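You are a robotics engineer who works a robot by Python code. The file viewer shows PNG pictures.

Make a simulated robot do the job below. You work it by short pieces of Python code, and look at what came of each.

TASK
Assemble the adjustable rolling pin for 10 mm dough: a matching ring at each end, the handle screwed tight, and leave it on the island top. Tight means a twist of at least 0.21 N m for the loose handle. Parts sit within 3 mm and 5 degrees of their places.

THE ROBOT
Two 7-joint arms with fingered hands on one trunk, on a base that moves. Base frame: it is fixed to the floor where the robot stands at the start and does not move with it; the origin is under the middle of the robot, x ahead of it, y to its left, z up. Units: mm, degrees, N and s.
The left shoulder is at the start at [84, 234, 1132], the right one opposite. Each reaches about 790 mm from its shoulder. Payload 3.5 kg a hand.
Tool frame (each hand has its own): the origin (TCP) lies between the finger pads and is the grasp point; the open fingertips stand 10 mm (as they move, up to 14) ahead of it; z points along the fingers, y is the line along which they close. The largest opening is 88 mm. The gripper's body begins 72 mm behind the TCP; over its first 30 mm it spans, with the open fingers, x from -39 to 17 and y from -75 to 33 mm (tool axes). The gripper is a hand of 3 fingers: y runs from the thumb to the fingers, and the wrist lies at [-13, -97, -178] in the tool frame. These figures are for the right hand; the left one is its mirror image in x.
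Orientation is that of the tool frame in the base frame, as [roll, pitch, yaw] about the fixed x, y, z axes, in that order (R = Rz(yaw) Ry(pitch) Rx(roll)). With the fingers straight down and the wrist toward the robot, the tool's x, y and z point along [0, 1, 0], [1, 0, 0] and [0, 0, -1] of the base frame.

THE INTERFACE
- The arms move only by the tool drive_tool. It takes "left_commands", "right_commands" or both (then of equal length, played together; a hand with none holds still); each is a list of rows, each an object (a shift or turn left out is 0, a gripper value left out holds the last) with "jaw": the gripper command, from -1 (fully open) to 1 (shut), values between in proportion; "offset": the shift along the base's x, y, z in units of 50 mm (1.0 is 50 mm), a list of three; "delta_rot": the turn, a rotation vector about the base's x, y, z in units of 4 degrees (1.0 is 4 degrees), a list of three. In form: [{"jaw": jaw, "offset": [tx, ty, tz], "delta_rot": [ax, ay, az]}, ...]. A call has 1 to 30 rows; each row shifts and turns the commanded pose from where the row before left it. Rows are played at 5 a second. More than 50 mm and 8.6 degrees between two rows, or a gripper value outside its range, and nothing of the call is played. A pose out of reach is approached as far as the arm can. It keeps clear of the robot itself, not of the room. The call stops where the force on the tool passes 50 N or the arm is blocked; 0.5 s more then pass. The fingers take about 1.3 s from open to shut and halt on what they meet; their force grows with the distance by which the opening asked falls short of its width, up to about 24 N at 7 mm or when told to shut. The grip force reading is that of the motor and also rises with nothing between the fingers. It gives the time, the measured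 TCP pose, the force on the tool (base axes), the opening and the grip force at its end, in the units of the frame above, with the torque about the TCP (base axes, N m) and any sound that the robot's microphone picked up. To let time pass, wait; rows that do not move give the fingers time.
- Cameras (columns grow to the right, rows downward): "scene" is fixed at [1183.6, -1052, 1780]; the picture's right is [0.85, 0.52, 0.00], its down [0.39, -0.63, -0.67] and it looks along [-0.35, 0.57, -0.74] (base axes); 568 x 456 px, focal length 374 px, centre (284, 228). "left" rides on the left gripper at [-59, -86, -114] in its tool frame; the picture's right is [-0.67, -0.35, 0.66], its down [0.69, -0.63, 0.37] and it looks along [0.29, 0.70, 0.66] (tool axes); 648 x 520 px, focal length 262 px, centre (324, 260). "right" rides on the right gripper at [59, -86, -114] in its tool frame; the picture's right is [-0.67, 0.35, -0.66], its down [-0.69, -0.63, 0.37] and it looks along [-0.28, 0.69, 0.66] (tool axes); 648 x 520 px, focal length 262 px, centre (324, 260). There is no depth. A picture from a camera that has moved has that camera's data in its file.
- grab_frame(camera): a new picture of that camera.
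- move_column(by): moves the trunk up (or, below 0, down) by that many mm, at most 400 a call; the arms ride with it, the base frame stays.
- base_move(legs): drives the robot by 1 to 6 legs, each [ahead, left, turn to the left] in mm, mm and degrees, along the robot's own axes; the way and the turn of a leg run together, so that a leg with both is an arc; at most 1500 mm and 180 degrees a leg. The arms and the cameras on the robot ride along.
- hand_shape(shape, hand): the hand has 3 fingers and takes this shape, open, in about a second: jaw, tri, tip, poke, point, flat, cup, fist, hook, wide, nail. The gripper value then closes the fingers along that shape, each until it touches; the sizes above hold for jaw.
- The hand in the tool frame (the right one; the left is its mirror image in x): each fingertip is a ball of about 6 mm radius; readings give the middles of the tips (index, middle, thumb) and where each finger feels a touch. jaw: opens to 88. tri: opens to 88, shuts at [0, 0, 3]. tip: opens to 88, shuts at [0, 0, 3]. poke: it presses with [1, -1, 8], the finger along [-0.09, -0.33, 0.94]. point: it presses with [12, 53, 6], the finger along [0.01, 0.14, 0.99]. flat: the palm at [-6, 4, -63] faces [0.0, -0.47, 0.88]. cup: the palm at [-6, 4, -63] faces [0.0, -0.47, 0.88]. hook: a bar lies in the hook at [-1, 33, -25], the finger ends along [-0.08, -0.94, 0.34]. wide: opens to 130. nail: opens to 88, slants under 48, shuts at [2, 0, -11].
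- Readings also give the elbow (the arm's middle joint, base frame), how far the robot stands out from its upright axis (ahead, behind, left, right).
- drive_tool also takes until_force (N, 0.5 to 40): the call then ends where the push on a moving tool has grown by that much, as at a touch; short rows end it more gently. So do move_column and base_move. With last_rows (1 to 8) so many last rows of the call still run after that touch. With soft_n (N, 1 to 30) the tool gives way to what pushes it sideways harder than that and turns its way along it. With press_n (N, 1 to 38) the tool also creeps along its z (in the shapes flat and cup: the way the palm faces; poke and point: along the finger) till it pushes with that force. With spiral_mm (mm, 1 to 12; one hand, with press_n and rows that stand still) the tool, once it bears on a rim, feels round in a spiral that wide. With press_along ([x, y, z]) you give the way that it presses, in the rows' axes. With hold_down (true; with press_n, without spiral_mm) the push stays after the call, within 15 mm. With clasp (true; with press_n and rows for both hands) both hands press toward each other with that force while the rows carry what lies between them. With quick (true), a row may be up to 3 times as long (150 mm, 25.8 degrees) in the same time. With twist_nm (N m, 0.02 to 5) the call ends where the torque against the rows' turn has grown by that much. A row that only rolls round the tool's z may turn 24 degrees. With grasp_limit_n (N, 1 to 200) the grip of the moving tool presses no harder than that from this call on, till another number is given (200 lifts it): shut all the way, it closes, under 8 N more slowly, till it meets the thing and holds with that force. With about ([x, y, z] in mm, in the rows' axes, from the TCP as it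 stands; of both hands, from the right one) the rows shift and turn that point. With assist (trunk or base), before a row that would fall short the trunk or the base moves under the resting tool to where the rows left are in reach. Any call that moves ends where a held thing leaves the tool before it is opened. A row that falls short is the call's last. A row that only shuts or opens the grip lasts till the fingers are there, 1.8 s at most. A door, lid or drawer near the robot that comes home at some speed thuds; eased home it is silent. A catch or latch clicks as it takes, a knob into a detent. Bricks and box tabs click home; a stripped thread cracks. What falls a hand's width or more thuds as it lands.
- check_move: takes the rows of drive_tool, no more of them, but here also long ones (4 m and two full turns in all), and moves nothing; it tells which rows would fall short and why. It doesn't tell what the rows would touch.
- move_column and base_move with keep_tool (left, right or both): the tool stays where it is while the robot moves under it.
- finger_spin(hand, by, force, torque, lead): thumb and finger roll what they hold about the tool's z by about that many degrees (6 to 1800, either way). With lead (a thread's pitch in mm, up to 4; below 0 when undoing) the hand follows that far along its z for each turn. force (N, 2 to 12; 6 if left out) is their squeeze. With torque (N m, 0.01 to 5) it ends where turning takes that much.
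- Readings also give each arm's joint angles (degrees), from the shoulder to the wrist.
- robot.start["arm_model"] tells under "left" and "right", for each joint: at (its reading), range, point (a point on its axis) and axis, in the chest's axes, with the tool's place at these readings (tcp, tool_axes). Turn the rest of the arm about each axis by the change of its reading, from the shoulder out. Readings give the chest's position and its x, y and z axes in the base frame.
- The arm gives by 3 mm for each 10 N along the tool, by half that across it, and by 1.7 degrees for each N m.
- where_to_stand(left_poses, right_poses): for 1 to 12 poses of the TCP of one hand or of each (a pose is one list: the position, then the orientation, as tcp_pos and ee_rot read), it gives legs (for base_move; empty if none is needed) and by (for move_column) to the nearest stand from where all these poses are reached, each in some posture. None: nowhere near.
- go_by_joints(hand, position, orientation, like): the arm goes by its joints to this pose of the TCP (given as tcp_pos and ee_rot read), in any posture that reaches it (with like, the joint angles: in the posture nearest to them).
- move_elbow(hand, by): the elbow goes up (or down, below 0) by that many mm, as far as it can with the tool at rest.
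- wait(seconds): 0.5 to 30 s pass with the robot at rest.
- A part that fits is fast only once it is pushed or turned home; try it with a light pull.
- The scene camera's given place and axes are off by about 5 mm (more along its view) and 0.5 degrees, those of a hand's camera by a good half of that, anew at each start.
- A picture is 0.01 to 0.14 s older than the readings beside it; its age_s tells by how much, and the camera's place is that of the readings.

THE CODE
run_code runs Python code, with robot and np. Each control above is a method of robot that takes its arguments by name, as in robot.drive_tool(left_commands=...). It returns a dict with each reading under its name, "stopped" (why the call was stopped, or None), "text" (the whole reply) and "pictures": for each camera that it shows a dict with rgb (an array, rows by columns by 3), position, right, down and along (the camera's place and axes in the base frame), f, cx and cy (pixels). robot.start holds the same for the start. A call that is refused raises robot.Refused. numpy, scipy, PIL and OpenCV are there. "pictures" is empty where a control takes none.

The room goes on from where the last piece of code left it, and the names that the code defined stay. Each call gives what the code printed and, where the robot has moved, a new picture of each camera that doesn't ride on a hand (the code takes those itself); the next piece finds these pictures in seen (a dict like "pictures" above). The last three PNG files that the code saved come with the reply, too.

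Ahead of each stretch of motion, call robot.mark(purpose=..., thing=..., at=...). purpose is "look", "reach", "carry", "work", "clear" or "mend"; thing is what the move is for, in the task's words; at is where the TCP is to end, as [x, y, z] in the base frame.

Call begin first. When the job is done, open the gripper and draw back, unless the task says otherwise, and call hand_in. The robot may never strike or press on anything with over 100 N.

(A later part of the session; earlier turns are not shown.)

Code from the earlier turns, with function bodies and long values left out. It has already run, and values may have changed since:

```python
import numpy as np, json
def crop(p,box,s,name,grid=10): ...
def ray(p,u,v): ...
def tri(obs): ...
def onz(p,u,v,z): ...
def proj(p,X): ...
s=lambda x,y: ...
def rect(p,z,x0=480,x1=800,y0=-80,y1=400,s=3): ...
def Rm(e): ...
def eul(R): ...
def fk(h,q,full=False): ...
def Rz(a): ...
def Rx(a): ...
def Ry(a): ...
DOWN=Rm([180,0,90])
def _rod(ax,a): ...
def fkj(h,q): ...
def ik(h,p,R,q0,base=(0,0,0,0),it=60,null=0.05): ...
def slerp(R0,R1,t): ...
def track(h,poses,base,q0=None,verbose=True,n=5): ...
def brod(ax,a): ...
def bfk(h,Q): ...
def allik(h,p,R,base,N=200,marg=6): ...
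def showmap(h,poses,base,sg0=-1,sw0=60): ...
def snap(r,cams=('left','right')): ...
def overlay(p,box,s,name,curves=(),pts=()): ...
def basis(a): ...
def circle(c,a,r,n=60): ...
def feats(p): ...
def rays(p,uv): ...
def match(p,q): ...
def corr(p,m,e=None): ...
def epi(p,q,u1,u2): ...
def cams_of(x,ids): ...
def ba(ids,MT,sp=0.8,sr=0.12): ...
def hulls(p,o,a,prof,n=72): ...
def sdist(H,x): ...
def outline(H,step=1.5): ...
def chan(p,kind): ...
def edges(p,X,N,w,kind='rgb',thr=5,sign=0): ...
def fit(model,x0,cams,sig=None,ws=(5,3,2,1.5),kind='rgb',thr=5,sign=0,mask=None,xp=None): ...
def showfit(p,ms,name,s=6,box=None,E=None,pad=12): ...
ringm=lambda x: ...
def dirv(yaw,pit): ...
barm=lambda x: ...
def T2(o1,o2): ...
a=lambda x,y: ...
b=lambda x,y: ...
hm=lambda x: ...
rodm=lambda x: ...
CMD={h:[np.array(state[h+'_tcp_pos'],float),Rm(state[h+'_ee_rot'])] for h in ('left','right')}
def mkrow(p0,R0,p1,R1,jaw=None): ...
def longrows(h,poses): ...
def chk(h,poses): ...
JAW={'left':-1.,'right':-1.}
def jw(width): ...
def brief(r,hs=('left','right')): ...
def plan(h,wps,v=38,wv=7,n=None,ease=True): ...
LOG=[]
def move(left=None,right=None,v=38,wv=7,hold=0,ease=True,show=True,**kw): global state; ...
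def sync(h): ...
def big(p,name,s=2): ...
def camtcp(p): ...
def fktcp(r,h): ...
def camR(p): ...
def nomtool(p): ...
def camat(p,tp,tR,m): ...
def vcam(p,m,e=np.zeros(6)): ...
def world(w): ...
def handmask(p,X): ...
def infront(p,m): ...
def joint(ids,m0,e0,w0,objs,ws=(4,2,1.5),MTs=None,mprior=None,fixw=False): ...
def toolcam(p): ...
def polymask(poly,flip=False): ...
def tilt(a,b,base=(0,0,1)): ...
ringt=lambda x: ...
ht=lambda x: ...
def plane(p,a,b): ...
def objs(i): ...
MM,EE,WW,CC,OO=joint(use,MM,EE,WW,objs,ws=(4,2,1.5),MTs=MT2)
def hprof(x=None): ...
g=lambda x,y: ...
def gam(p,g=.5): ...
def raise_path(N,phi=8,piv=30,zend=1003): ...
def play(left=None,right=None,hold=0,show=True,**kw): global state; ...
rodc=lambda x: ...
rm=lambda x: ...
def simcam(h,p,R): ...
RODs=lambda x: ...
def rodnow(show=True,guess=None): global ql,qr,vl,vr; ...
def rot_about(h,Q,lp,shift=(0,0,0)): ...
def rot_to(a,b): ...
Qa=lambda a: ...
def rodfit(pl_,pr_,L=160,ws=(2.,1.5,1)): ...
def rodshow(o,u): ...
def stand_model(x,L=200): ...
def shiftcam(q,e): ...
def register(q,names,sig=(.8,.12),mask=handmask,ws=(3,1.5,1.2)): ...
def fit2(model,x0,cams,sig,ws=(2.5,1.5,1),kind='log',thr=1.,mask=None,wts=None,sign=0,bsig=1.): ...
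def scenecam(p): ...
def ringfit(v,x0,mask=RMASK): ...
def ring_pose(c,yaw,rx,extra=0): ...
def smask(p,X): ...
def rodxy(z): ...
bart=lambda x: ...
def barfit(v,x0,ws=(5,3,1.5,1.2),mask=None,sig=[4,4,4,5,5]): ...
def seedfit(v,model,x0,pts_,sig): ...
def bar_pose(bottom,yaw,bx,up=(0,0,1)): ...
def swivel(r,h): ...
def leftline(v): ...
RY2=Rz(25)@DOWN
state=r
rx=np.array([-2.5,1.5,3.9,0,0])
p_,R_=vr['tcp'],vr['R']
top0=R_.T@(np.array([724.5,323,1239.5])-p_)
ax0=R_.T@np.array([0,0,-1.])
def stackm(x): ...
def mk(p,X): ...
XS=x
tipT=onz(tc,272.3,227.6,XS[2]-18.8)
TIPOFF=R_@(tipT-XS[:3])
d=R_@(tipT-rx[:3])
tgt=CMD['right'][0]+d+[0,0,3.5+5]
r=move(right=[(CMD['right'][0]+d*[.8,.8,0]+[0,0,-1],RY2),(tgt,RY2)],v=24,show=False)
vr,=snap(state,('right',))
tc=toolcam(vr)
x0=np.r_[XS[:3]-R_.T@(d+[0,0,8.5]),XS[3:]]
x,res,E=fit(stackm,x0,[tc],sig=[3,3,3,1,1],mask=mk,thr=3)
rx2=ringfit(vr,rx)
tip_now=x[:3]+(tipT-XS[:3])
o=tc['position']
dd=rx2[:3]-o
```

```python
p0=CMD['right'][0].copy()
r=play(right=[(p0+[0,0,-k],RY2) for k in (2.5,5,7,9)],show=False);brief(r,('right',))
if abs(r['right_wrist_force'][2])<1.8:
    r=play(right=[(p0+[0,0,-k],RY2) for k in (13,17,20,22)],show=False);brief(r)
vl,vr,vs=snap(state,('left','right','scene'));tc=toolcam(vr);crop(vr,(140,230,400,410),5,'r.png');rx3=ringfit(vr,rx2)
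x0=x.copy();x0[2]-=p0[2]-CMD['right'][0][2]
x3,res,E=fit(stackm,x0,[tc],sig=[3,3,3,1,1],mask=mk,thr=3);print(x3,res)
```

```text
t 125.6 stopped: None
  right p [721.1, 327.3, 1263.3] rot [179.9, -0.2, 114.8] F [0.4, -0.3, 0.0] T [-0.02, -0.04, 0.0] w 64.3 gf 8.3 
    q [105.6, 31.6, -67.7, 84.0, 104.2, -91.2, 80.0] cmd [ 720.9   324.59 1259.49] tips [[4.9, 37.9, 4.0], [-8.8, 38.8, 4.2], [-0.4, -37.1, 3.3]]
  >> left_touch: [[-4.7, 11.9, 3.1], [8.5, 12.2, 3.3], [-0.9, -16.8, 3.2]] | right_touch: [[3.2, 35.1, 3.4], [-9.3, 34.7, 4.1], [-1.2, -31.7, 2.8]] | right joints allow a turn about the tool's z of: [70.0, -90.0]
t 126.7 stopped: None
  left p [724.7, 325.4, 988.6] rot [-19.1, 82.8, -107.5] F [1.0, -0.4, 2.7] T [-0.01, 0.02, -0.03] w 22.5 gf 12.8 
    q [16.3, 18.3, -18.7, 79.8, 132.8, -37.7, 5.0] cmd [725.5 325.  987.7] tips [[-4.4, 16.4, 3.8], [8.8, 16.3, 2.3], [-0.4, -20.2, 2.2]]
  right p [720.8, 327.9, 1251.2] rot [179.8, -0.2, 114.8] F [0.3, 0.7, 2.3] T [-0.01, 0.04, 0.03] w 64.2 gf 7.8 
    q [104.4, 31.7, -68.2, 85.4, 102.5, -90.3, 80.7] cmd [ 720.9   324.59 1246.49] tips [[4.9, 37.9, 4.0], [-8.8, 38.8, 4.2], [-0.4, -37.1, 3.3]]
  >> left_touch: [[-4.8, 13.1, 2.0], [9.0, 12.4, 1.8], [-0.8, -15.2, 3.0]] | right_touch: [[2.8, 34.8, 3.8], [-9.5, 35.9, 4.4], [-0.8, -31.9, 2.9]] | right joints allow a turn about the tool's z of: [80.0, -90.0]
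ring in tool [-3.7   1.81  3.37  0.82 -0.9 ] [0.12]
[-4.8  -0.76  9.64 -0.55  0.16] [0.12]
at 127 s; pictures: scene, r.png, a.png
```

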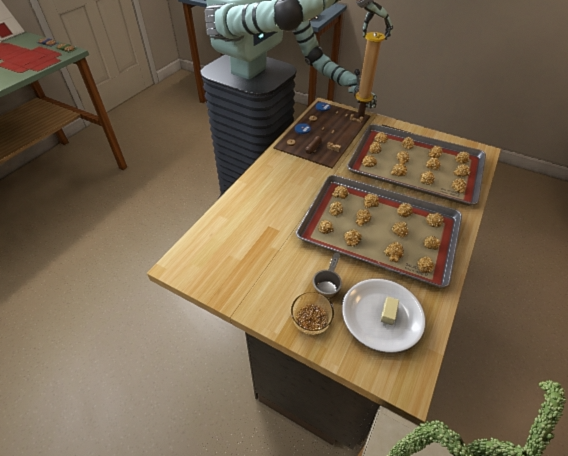

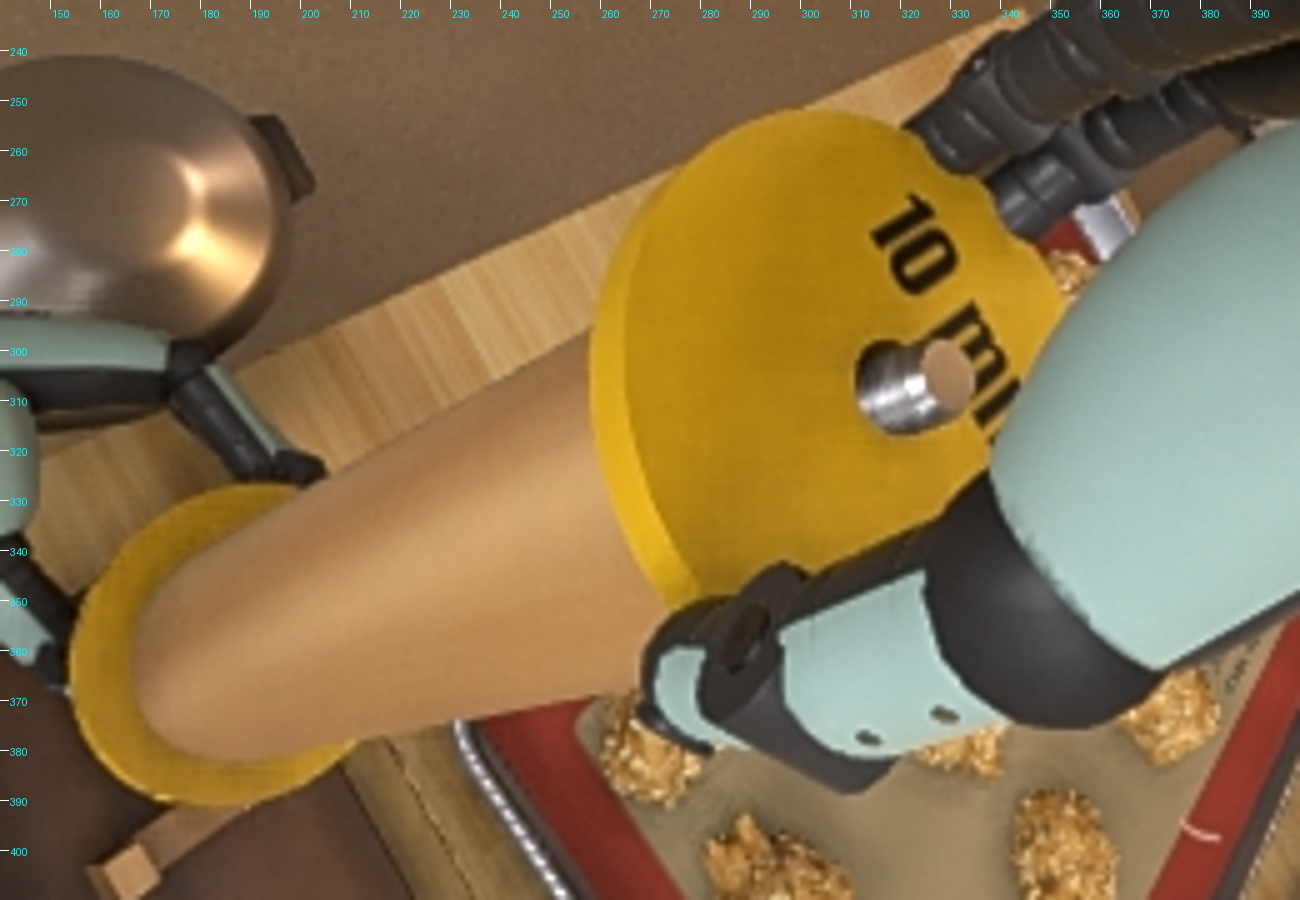

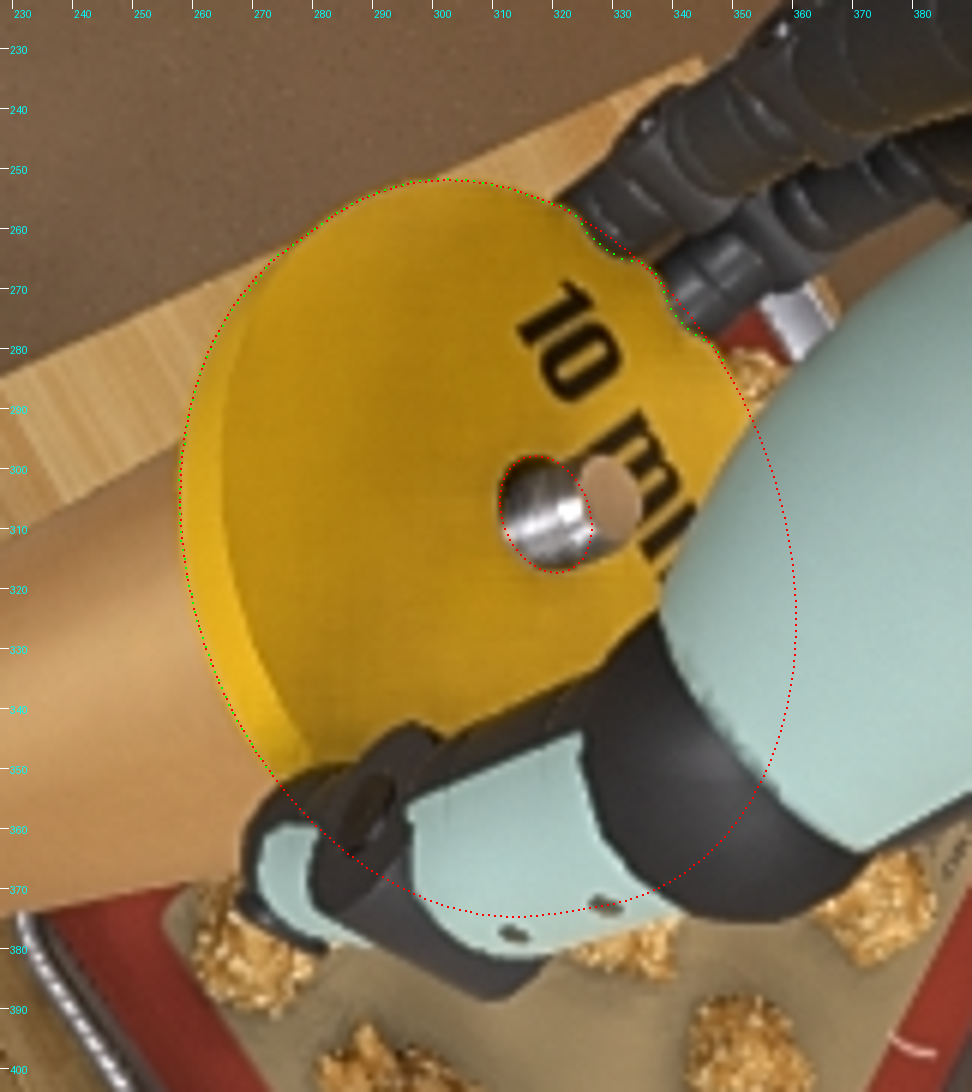

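```python
print(OO['HL'])
HF_=np.array(OO['HL'][0],float);HA=np.array(OO['HL'][1],float)/np.linalg.norm(OO['HL'][1])
print(HF_,HA)
EL=35
RH=Rz(2.5)@Rx(90-EL)@DOWN
GH=HF_+HA*38+[0,0,3.5]
print(GH,eul(RH),'hole dir in tool',RH.T@-HA)
p0=CMD['right'][0]
def Rp(yaw,tl): return Rz(yaw)@Rx(tl)@DOWN
HOV=GH+np.array([0,-25,50])
way=[(p0+[0,0,30],RY2),(np.array([700,220,1265.]),Rp(20,8)),(np.array([665,50,1090.]),Rp(6,45)),(HOV,RH),(GH,RH)]
c=robot.check_move(right_commands=longrows('right',way));print(c['text'])
for Y in (90,105,120,135):
    way2=way+[(GH+[0,0,40],RH),(np.array([665,90,1130.]),Rp(Y*.25,25)),(np.array([680,190,1280.]),Rp(Y*.6,-10)),(np.array([710,280,1310.]),Rp(Y*.9,-30)),(np.array([724,323,1305.]),Rp(Y,-35))]+[(np.array([724,323,1296.]),Rp(y,-35)) for y in np.arange(Y,-16,-15)]
    c=robot.check_move(right_commands=longrows('right',way2));print(Y,len(way2),c['text'])
```

```text
(array([661.04,  61.21, 938.26]), array([ 0.04, -1.  , -0.  ]), [(0, np.float64(14.700395575140558)), (9, np.float64(14.700395575140558)), (20, np.float64(12.047448316505339)), (np.float64(80.15817363421478), np.float64(15.548168909492164)), (np.float64(89.15817363421478), np.float64(10.048168909492164))])
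[661.04  61.21 938.26] [ 0.04 -1.   -0.  ]
[662.7   23.25 941.61] [180.  -55.   92.5] hole dir in tool [ 0.58 -0.    0.82]
every row is in reach
right fingertips at the last pose, as now bent (base frame): [[701.0, 33.0, 946.0], [702.0, 25.0, 935.0], [626.0, 26.0, 943.0]]
90 18 right hand would fall short: row 18 (row 18: the arm would meet the robot's body; short by 1.0 mm and 8.0 degrees; the last pose is in reach with the trunk moved by 100.0 mm; with assist the robot looks for a place from which the rows are in reach)
right fingertips at the last pose, as now bent (base frame): [[761.0, 317.0, 1293.0], [759.0, 305.0, 1301.0], [688.0, 333.0, 1297.0]]
105 19 right hand would fall short: row 19 (row 19: the arm would meet the robot's body; short by 0.0 mm and 8.0 degrees; the last pose is in reach with the trunk moved by 100.0 mm; with assist the robot looks for a place from which the rows are in reach)
right fingertips at the last pose, as now bent (base frame): [[761.0, 317.0, 1293.0], [759.0, 305.0, 1301.0], [688.0, 333.0, 1297.0]]
120 20 right hand would fall short: row 20 (row 20: the arm would meet the robot's body; short by 0.0 mm and 8.0 degrees; the last pose is in reach with the trunk moved by 100.0 mm; with assist the robot looks for a place from which the rows are in reach)
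right fingertips at the last pose, as now bent (base frame): [[761.0, 317.0, 1293.0], [759.0, 305.0, 1301.0], [688.0, 333.0, 1297.0]]
135 21 right hand would fall short: row 21 (row 21: the arm would meet the robot's body; short by 0.0 mm and 14.0 degrees; the last pose is in reach with the trunk moved by 100.0 mm; with assist the robot looks for a place from which the rows are in reach)
right fingertips at the last pose, as now bent (base frame): [[761.0, 317.0, 1293.0], [759.0, 305.0, 1301.0], [688.0, 333.0, 1297.0]]
at 127 s; pictures: scene
```

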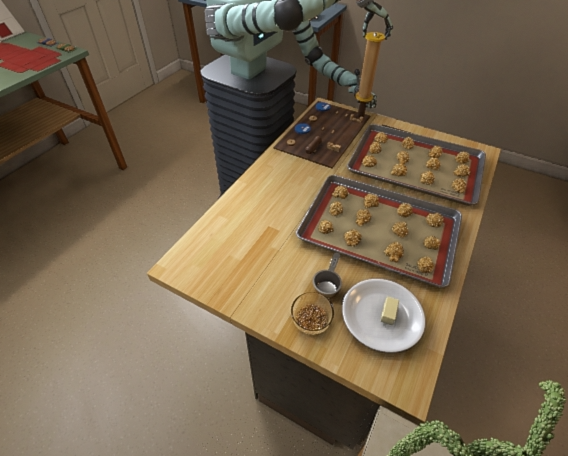

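```python
robot.mark(purpose='clear',thing='second 10 mm ring',at=[float(x) for x in p0+[0,0,30]])
r=robot.drive_tool(right_commands=[{'jaw':jw(82)}]);state=r;LOG.append(r);JAW['right']=jw(82)
print(r['right_gripper_width'],r['stopped'])
robot.mark(purpose='reach',thing='loose handle',at=[float(x) for x in GH])
off=np.array([0,1.5,3.5])   # my command frame against the readings
way=[(p0+[0,0,32],RY2,jw(82)),(np.array([700,220,1268.]),Rp(20,8),jw(75)),(np.array([665,50,1090.]),Rp(6,45),jw(56)),(HOV-off,RH,jw(54))]
r=move(right=way,v=40,show=False);brief(r)
vl,vr,vs=snap(state,('left','right','scene'));big(vr,'r.png');big(vl,'l.png');crop(vs,(330,20,410,130),8,'s.png')
qr=register(vr,['B1','B2','HL']);print(qr['tcp'],eul(qr['R']),HOV)
```

```text
83.0 None
t 132.1 stopped: None
  left p [724.3, 325.0, 987.3] rot [-20.1, 82.7, -108.4] F [0.5, -0.4, 2.9] T [-0.04, 0.0, 0.0] w 22.3 gf 12.8 
    q [16.5, 18.3, -18.7, 79.7, 132.8, -37.7, 5.0] cmd [725.5 325.  987.7] tips [[-4.4, 16.4, 3.8], [8.9, 16.8, 3.2], [0.6, -19.6, 3.2]]
  right p [663.3, 0.7, 991.1] rot [-179.9, -55.3, 92.2] F [-0.6, -0.1, -0.7] T [-0.01, -0.04, 0.01] w 55.5 gf 0.0 
    q [15.1, 69.3, -31.9, 100.8, 129.3, -30.5, 11.5] cmd [662.7   -3.25 988.11] tips [[5.5, 32.4, 2.7], [-8.7, 33.3, 3.1], [-0.1, -34.5, 3.6]]
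  >> left_touch: [[-5.1, 12.5, 3.0], [8.7, 12.8, 3.1], [0.1, -16.3, 3.2]] | right joints allow a turn about the tool's z of: [140.0, -80.0]
registered [ 0.46  0.4  -3.42 -0.13 -0.07  0.06] {'B1': 0.1, 'B2': 0.14, 'HL': 0.67}
[663.84   0.93 987.65] [179.98 -55.17  92.36] [662.7   -1.75 991.61]
at 132 s; pictures: scene, r.png, l.png, s.png
```

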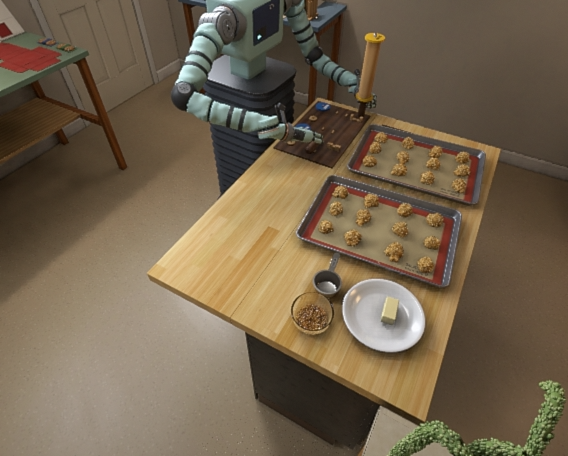

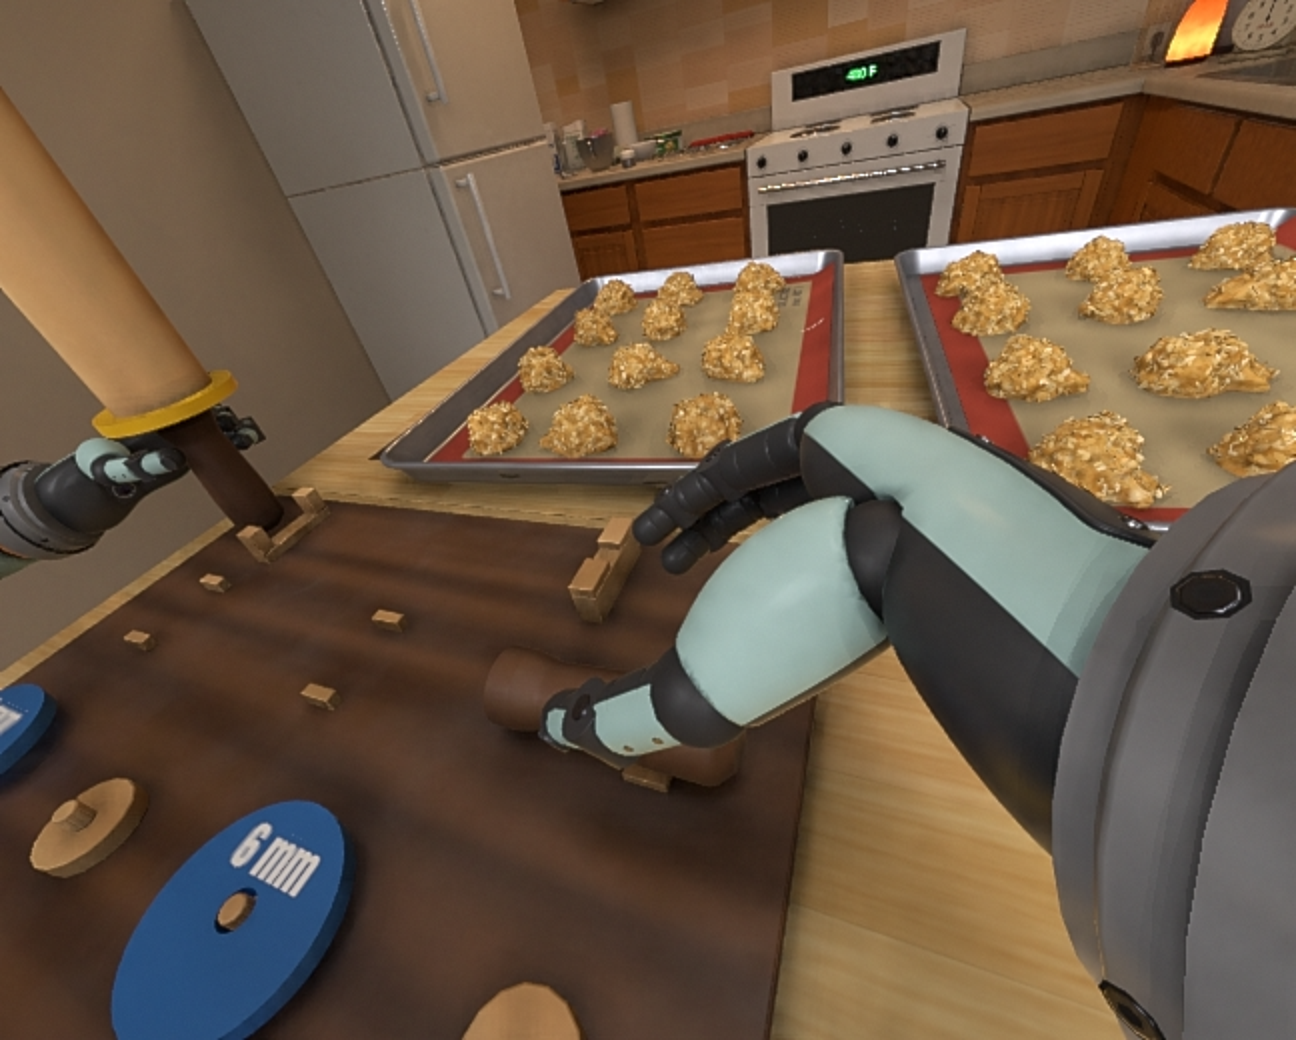

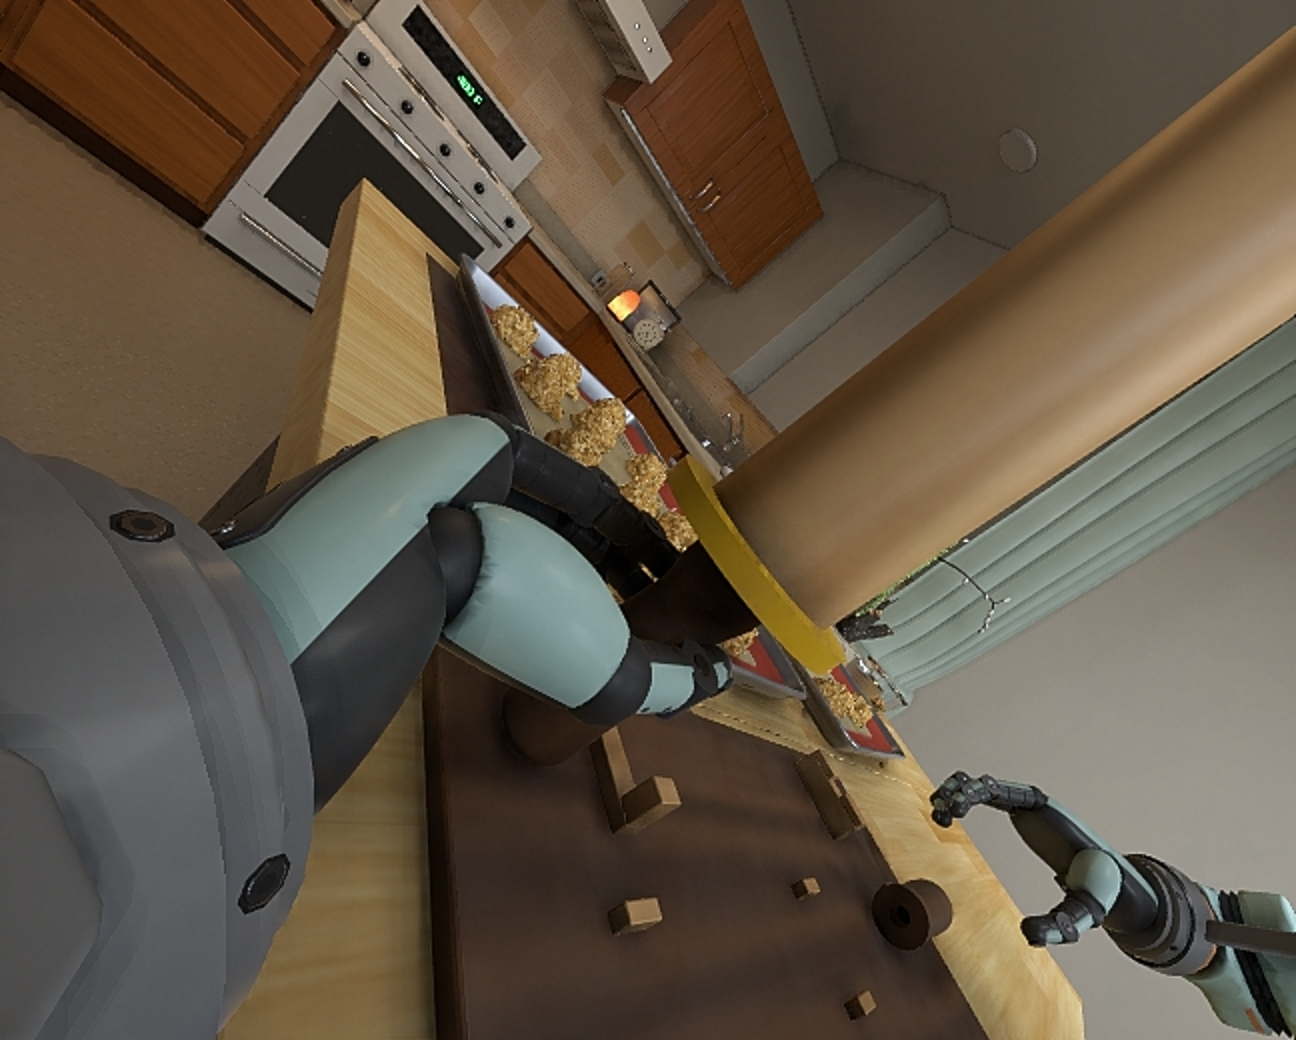

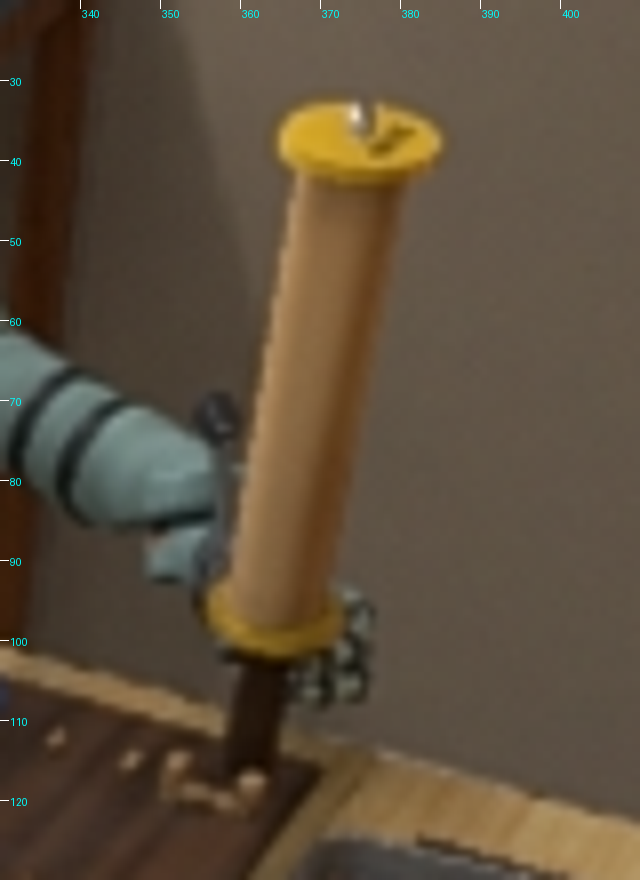

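```python
g=dict(qr);g['rgb']=(255*(qr['rgb']/255.)**.6).astype('u1')
showfit(g,[OO['HL']],'a.png',s=8,pad=20)
for u,v in [(312,385),(334,396),(313,389),(335,389)]: print(onz(qr,u,v,923.2),onz(qr,u,v,927.5))
ql=register(vl,['HL'],mask=None) if False else None
g=dict(vl);g['rgb']=(255*(vl['rgb']/255.)**.6).astype('u1');crop(g,(425,430,490,485),16,'b.png')
```

```text
[648.76   9.72 923.2 ] [647.14   7.99 927.5 ]
[646.74  -7.71 923.2 ] [645.18  -9.03 927.5 ]
[646.46   7.87 923.2 ] [644.9    6.18 927.5 ]
[651.26  -6.69 923.2 ] [649.59  -8.03 927.5 ]
at 132 s; pictures: a.png, b.png
```

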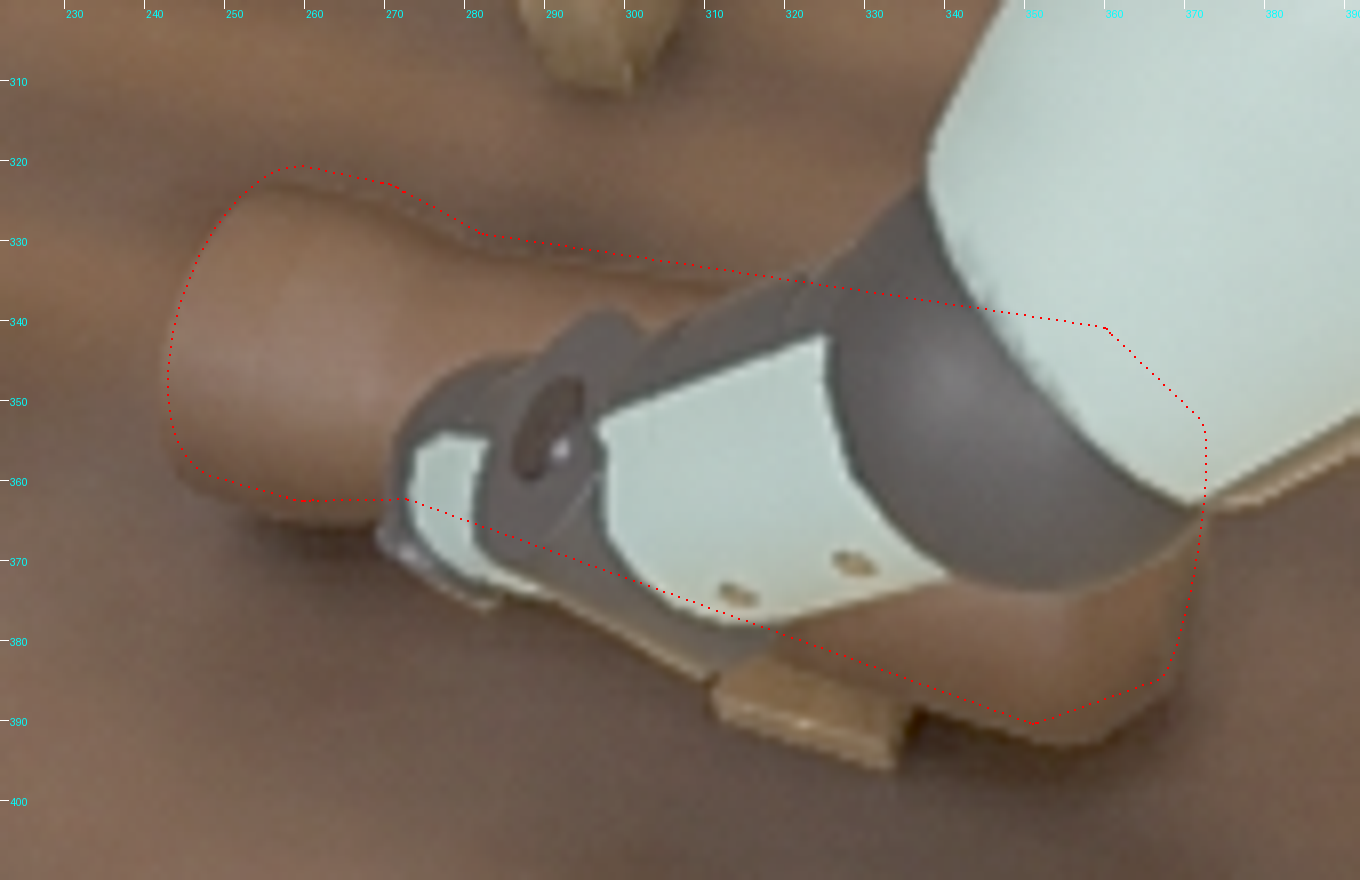

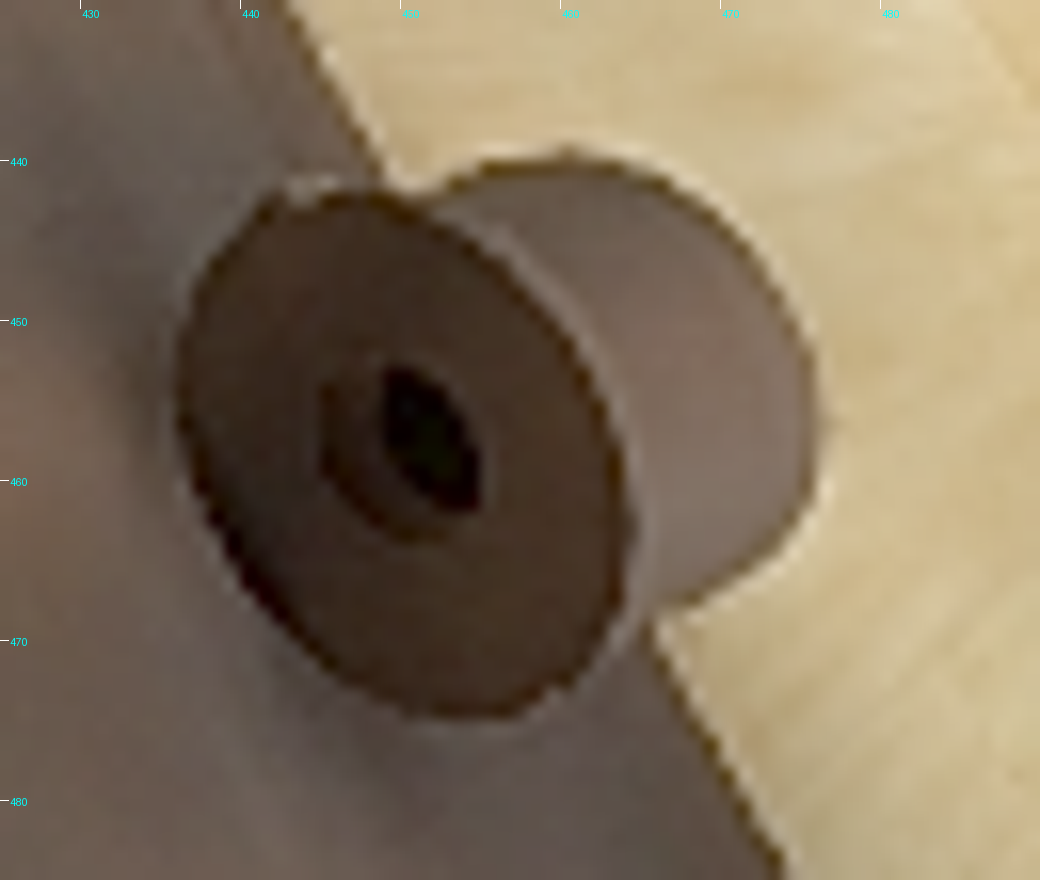

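```python
cr=camat(vr,vr['tcp'],vr['R'],MM[6:])
def hl(x): return (x[:3],dirv(x[3],x[4]),hprof())
x0=np.r_[HF_,2.5,0]
print(dirv(2.5,0))
tm=polymask([(266,372),(268,348),(290,336),(320,330),(335,315),(400,300),(400,352),(372,368),(350,378),(338,376),(337,398),(308,392)])
x,res,E=fit(hl,x0,[cr],sig=[4,4,4,1,.3],kind='log',thr=2,mask=tm,ws=(4,3,1.5,1.2));print(x,res)
g=dict(cr);g['rgb']=(255*(cr['rgb']/255.)**.6).astype('u1')
showfit(g,[hl(x),hl(x0)],'a.png',E=E[0],s=8,pad=20)
cl=camat(vl,vl['tcp'],vl['R'],MM[:6])
xl,res,E=fit(hl,x0,[cl],sig=[4,4,4,1,.3],kind='log',thr=2,ws=(4,3,1.5,1.2));print(xl,res)
g=dict(cl);g['rgb']=(255*(cl['rgb']/255.)**.6).astype('u1')
showfit(g,[hl(xl)],'b.png',E=E[0],s=12,pad=20)
x2,res,E=fit(hl,x,[cr,cl],sig=[4,4,4,1,.3],kind='log',thr=2,mask=lambda p,X: tm(p,X) if p is cr else np.ones(len(X),bool),ws=(4,3,1.5,1.2));print(x2,res)
for nm in ('B1','B2'):
    xx,res,E=fit(lambda x:(x[:3],OO[nm][1],OO[nm][2]),OO[nm][0],[cr],sig=[4,4,4],kind='blue',sign=-1);print(nm,xx,OO[nm][0],res)
```

```text
[ 0.04 -1.    0.  ]
[658.24  61.52 937.68   2.4    0.04] [0.21]
[657.63  59.35 937.24   2.35  -0.14] [0.1]
[658.09  61.44 937.85   2.15  -0.2 ] [0.34, 0.28]
B1 [567.34  97.4  935.44] [np.float64(568.5113817982233), np.float64(97.81553227434756), np.float64(934.970712286591)] [0.07]
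B2 [558.04 289.99 936.1 ] [np.float64(559.4808919959412), np.float64(291.8059127530361), np.float64(934.970712286591)] [0.12]
at 132 s; pictures: a.png, b.png
```

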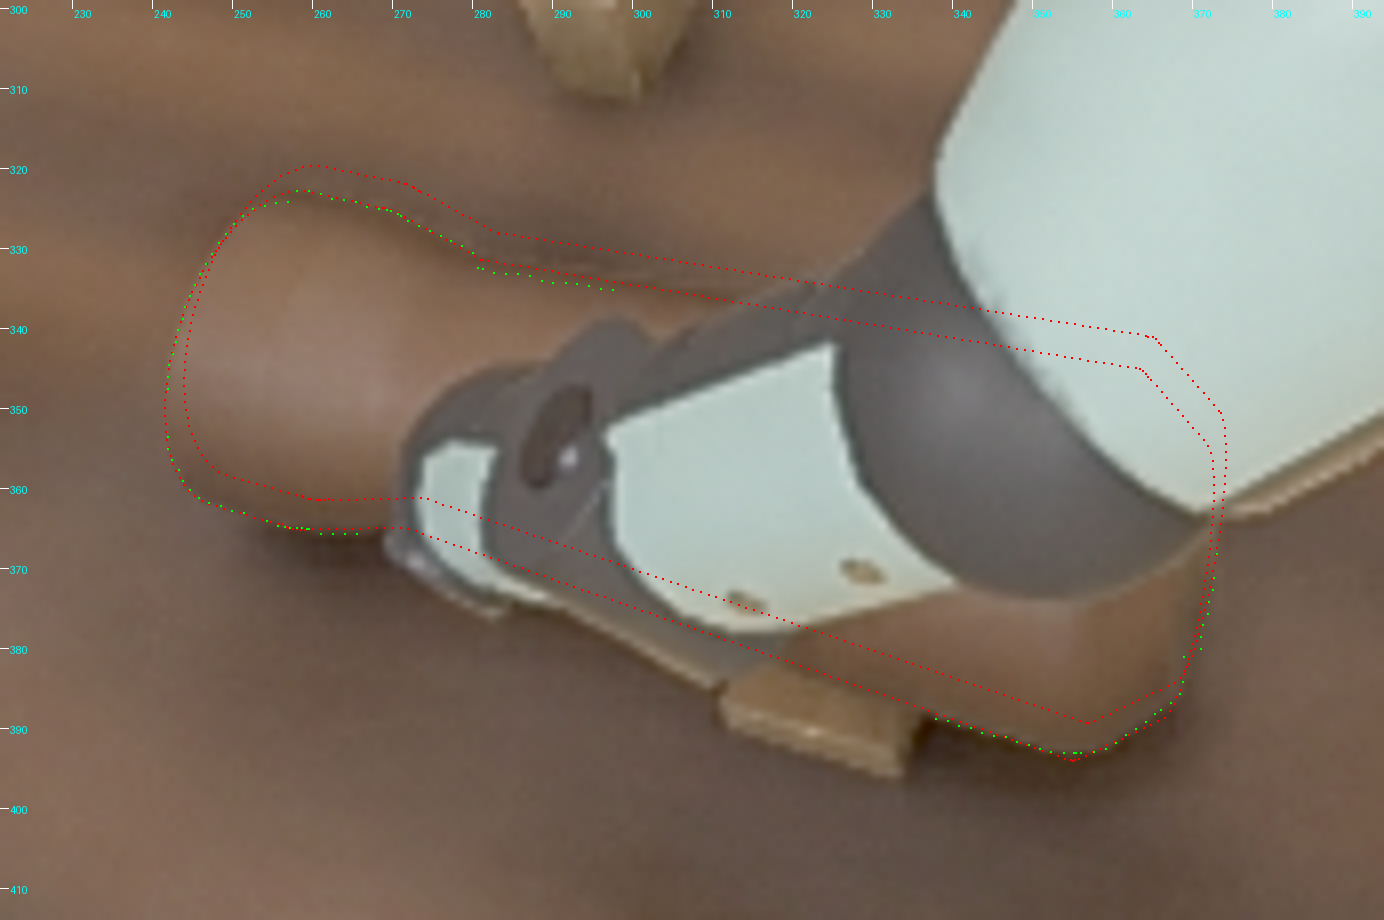

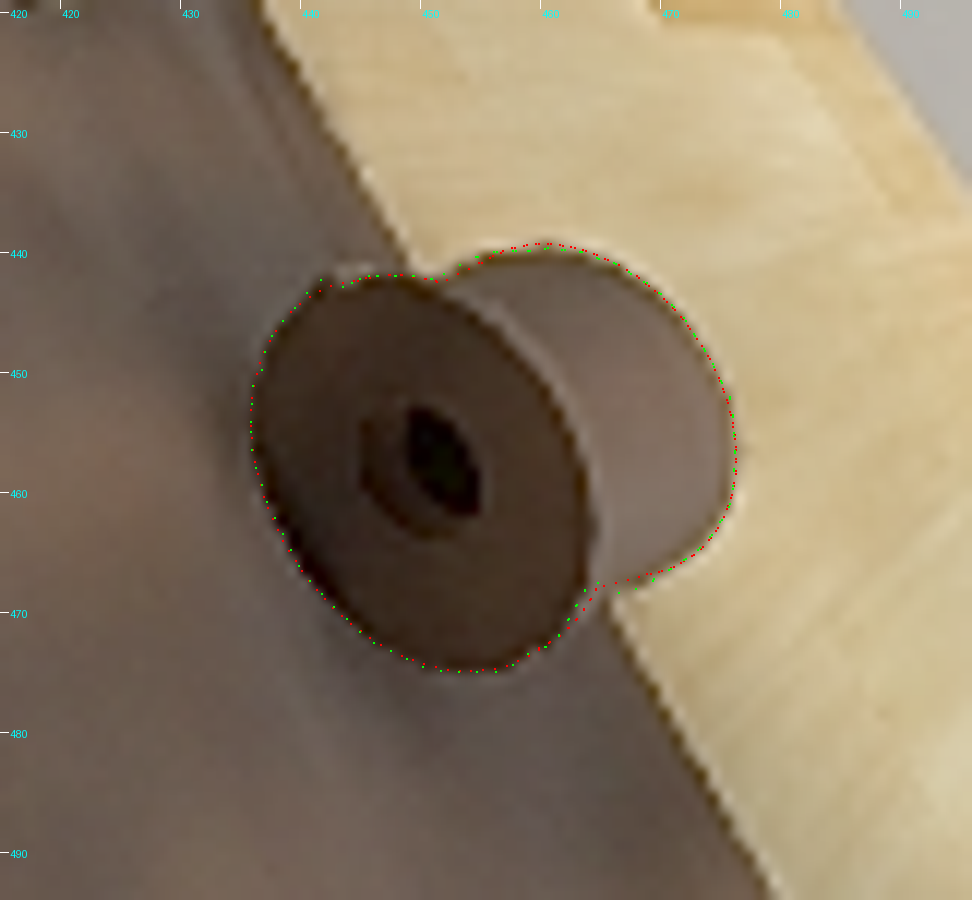

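```python
HF_=np.array([658.1,61.4,937.8]);HA=dirv(2.3,0)
GH=HF_+HA*38+[0,0,3.7]
CMD['right']=[vr['tcp'].copy(),vr['R'].copy()]
robot.mark(purpose='reach',thing='loose handle',at=[float(x) for x in GH])
r=move(right=[(GH+[0,-5,18],RH,jw(50)),(GH,RH,jw(46))],v=22,show=False);brief(r,('right',))
vl,vr=snap(state);big(vr,'r.png')
cr=camat(vr,vr['tcp'],vr['R'],MM[6:]);cl=camat(vl,vl['tcp'],vl['R'],MM[:6])
g=dict(cr);g['rgb']=(255*(cr['rgb']/255.)**.6).astype('u1')
showfit(g,[hl(np.r_[HF_,2.3,0])],'a.png',s=8,pad=20)
g=dict(cl);g['rgb']=(255*(cl['rgb']/255.)**.6).astype('u1');crop(g,(400,400,520,510),9,'b.png')
```

```text
t 133.5 stopped: None
  right p [659.0, 23.1, 941.2] rot [-179.7, -54.7, 92.6] F [0.6, 0.3, -0.1] T [0.01, -0.02, -0.02] w 45.5 gf 0.1 
    q [14.7, 62.4, -35.2, 97.2, 124.3, -28.6, 8.3] cmd [659.63  23.43 941.5 ] tips [[5.7, 29.1, 3.1], [-9.1, 28.7, 3.4], [0.4, -29.3, 3.1]]
  >> left_touch: [[-5.2, 12.6, 2.9], [7.9, 13.0, 3.5], [0.5, -16.5, 3.0]] | right joints allow a turn about the tool's z of: [10.0, -90.0]
at 133 s; pictures: scene, r.png, a.png, b.png
```

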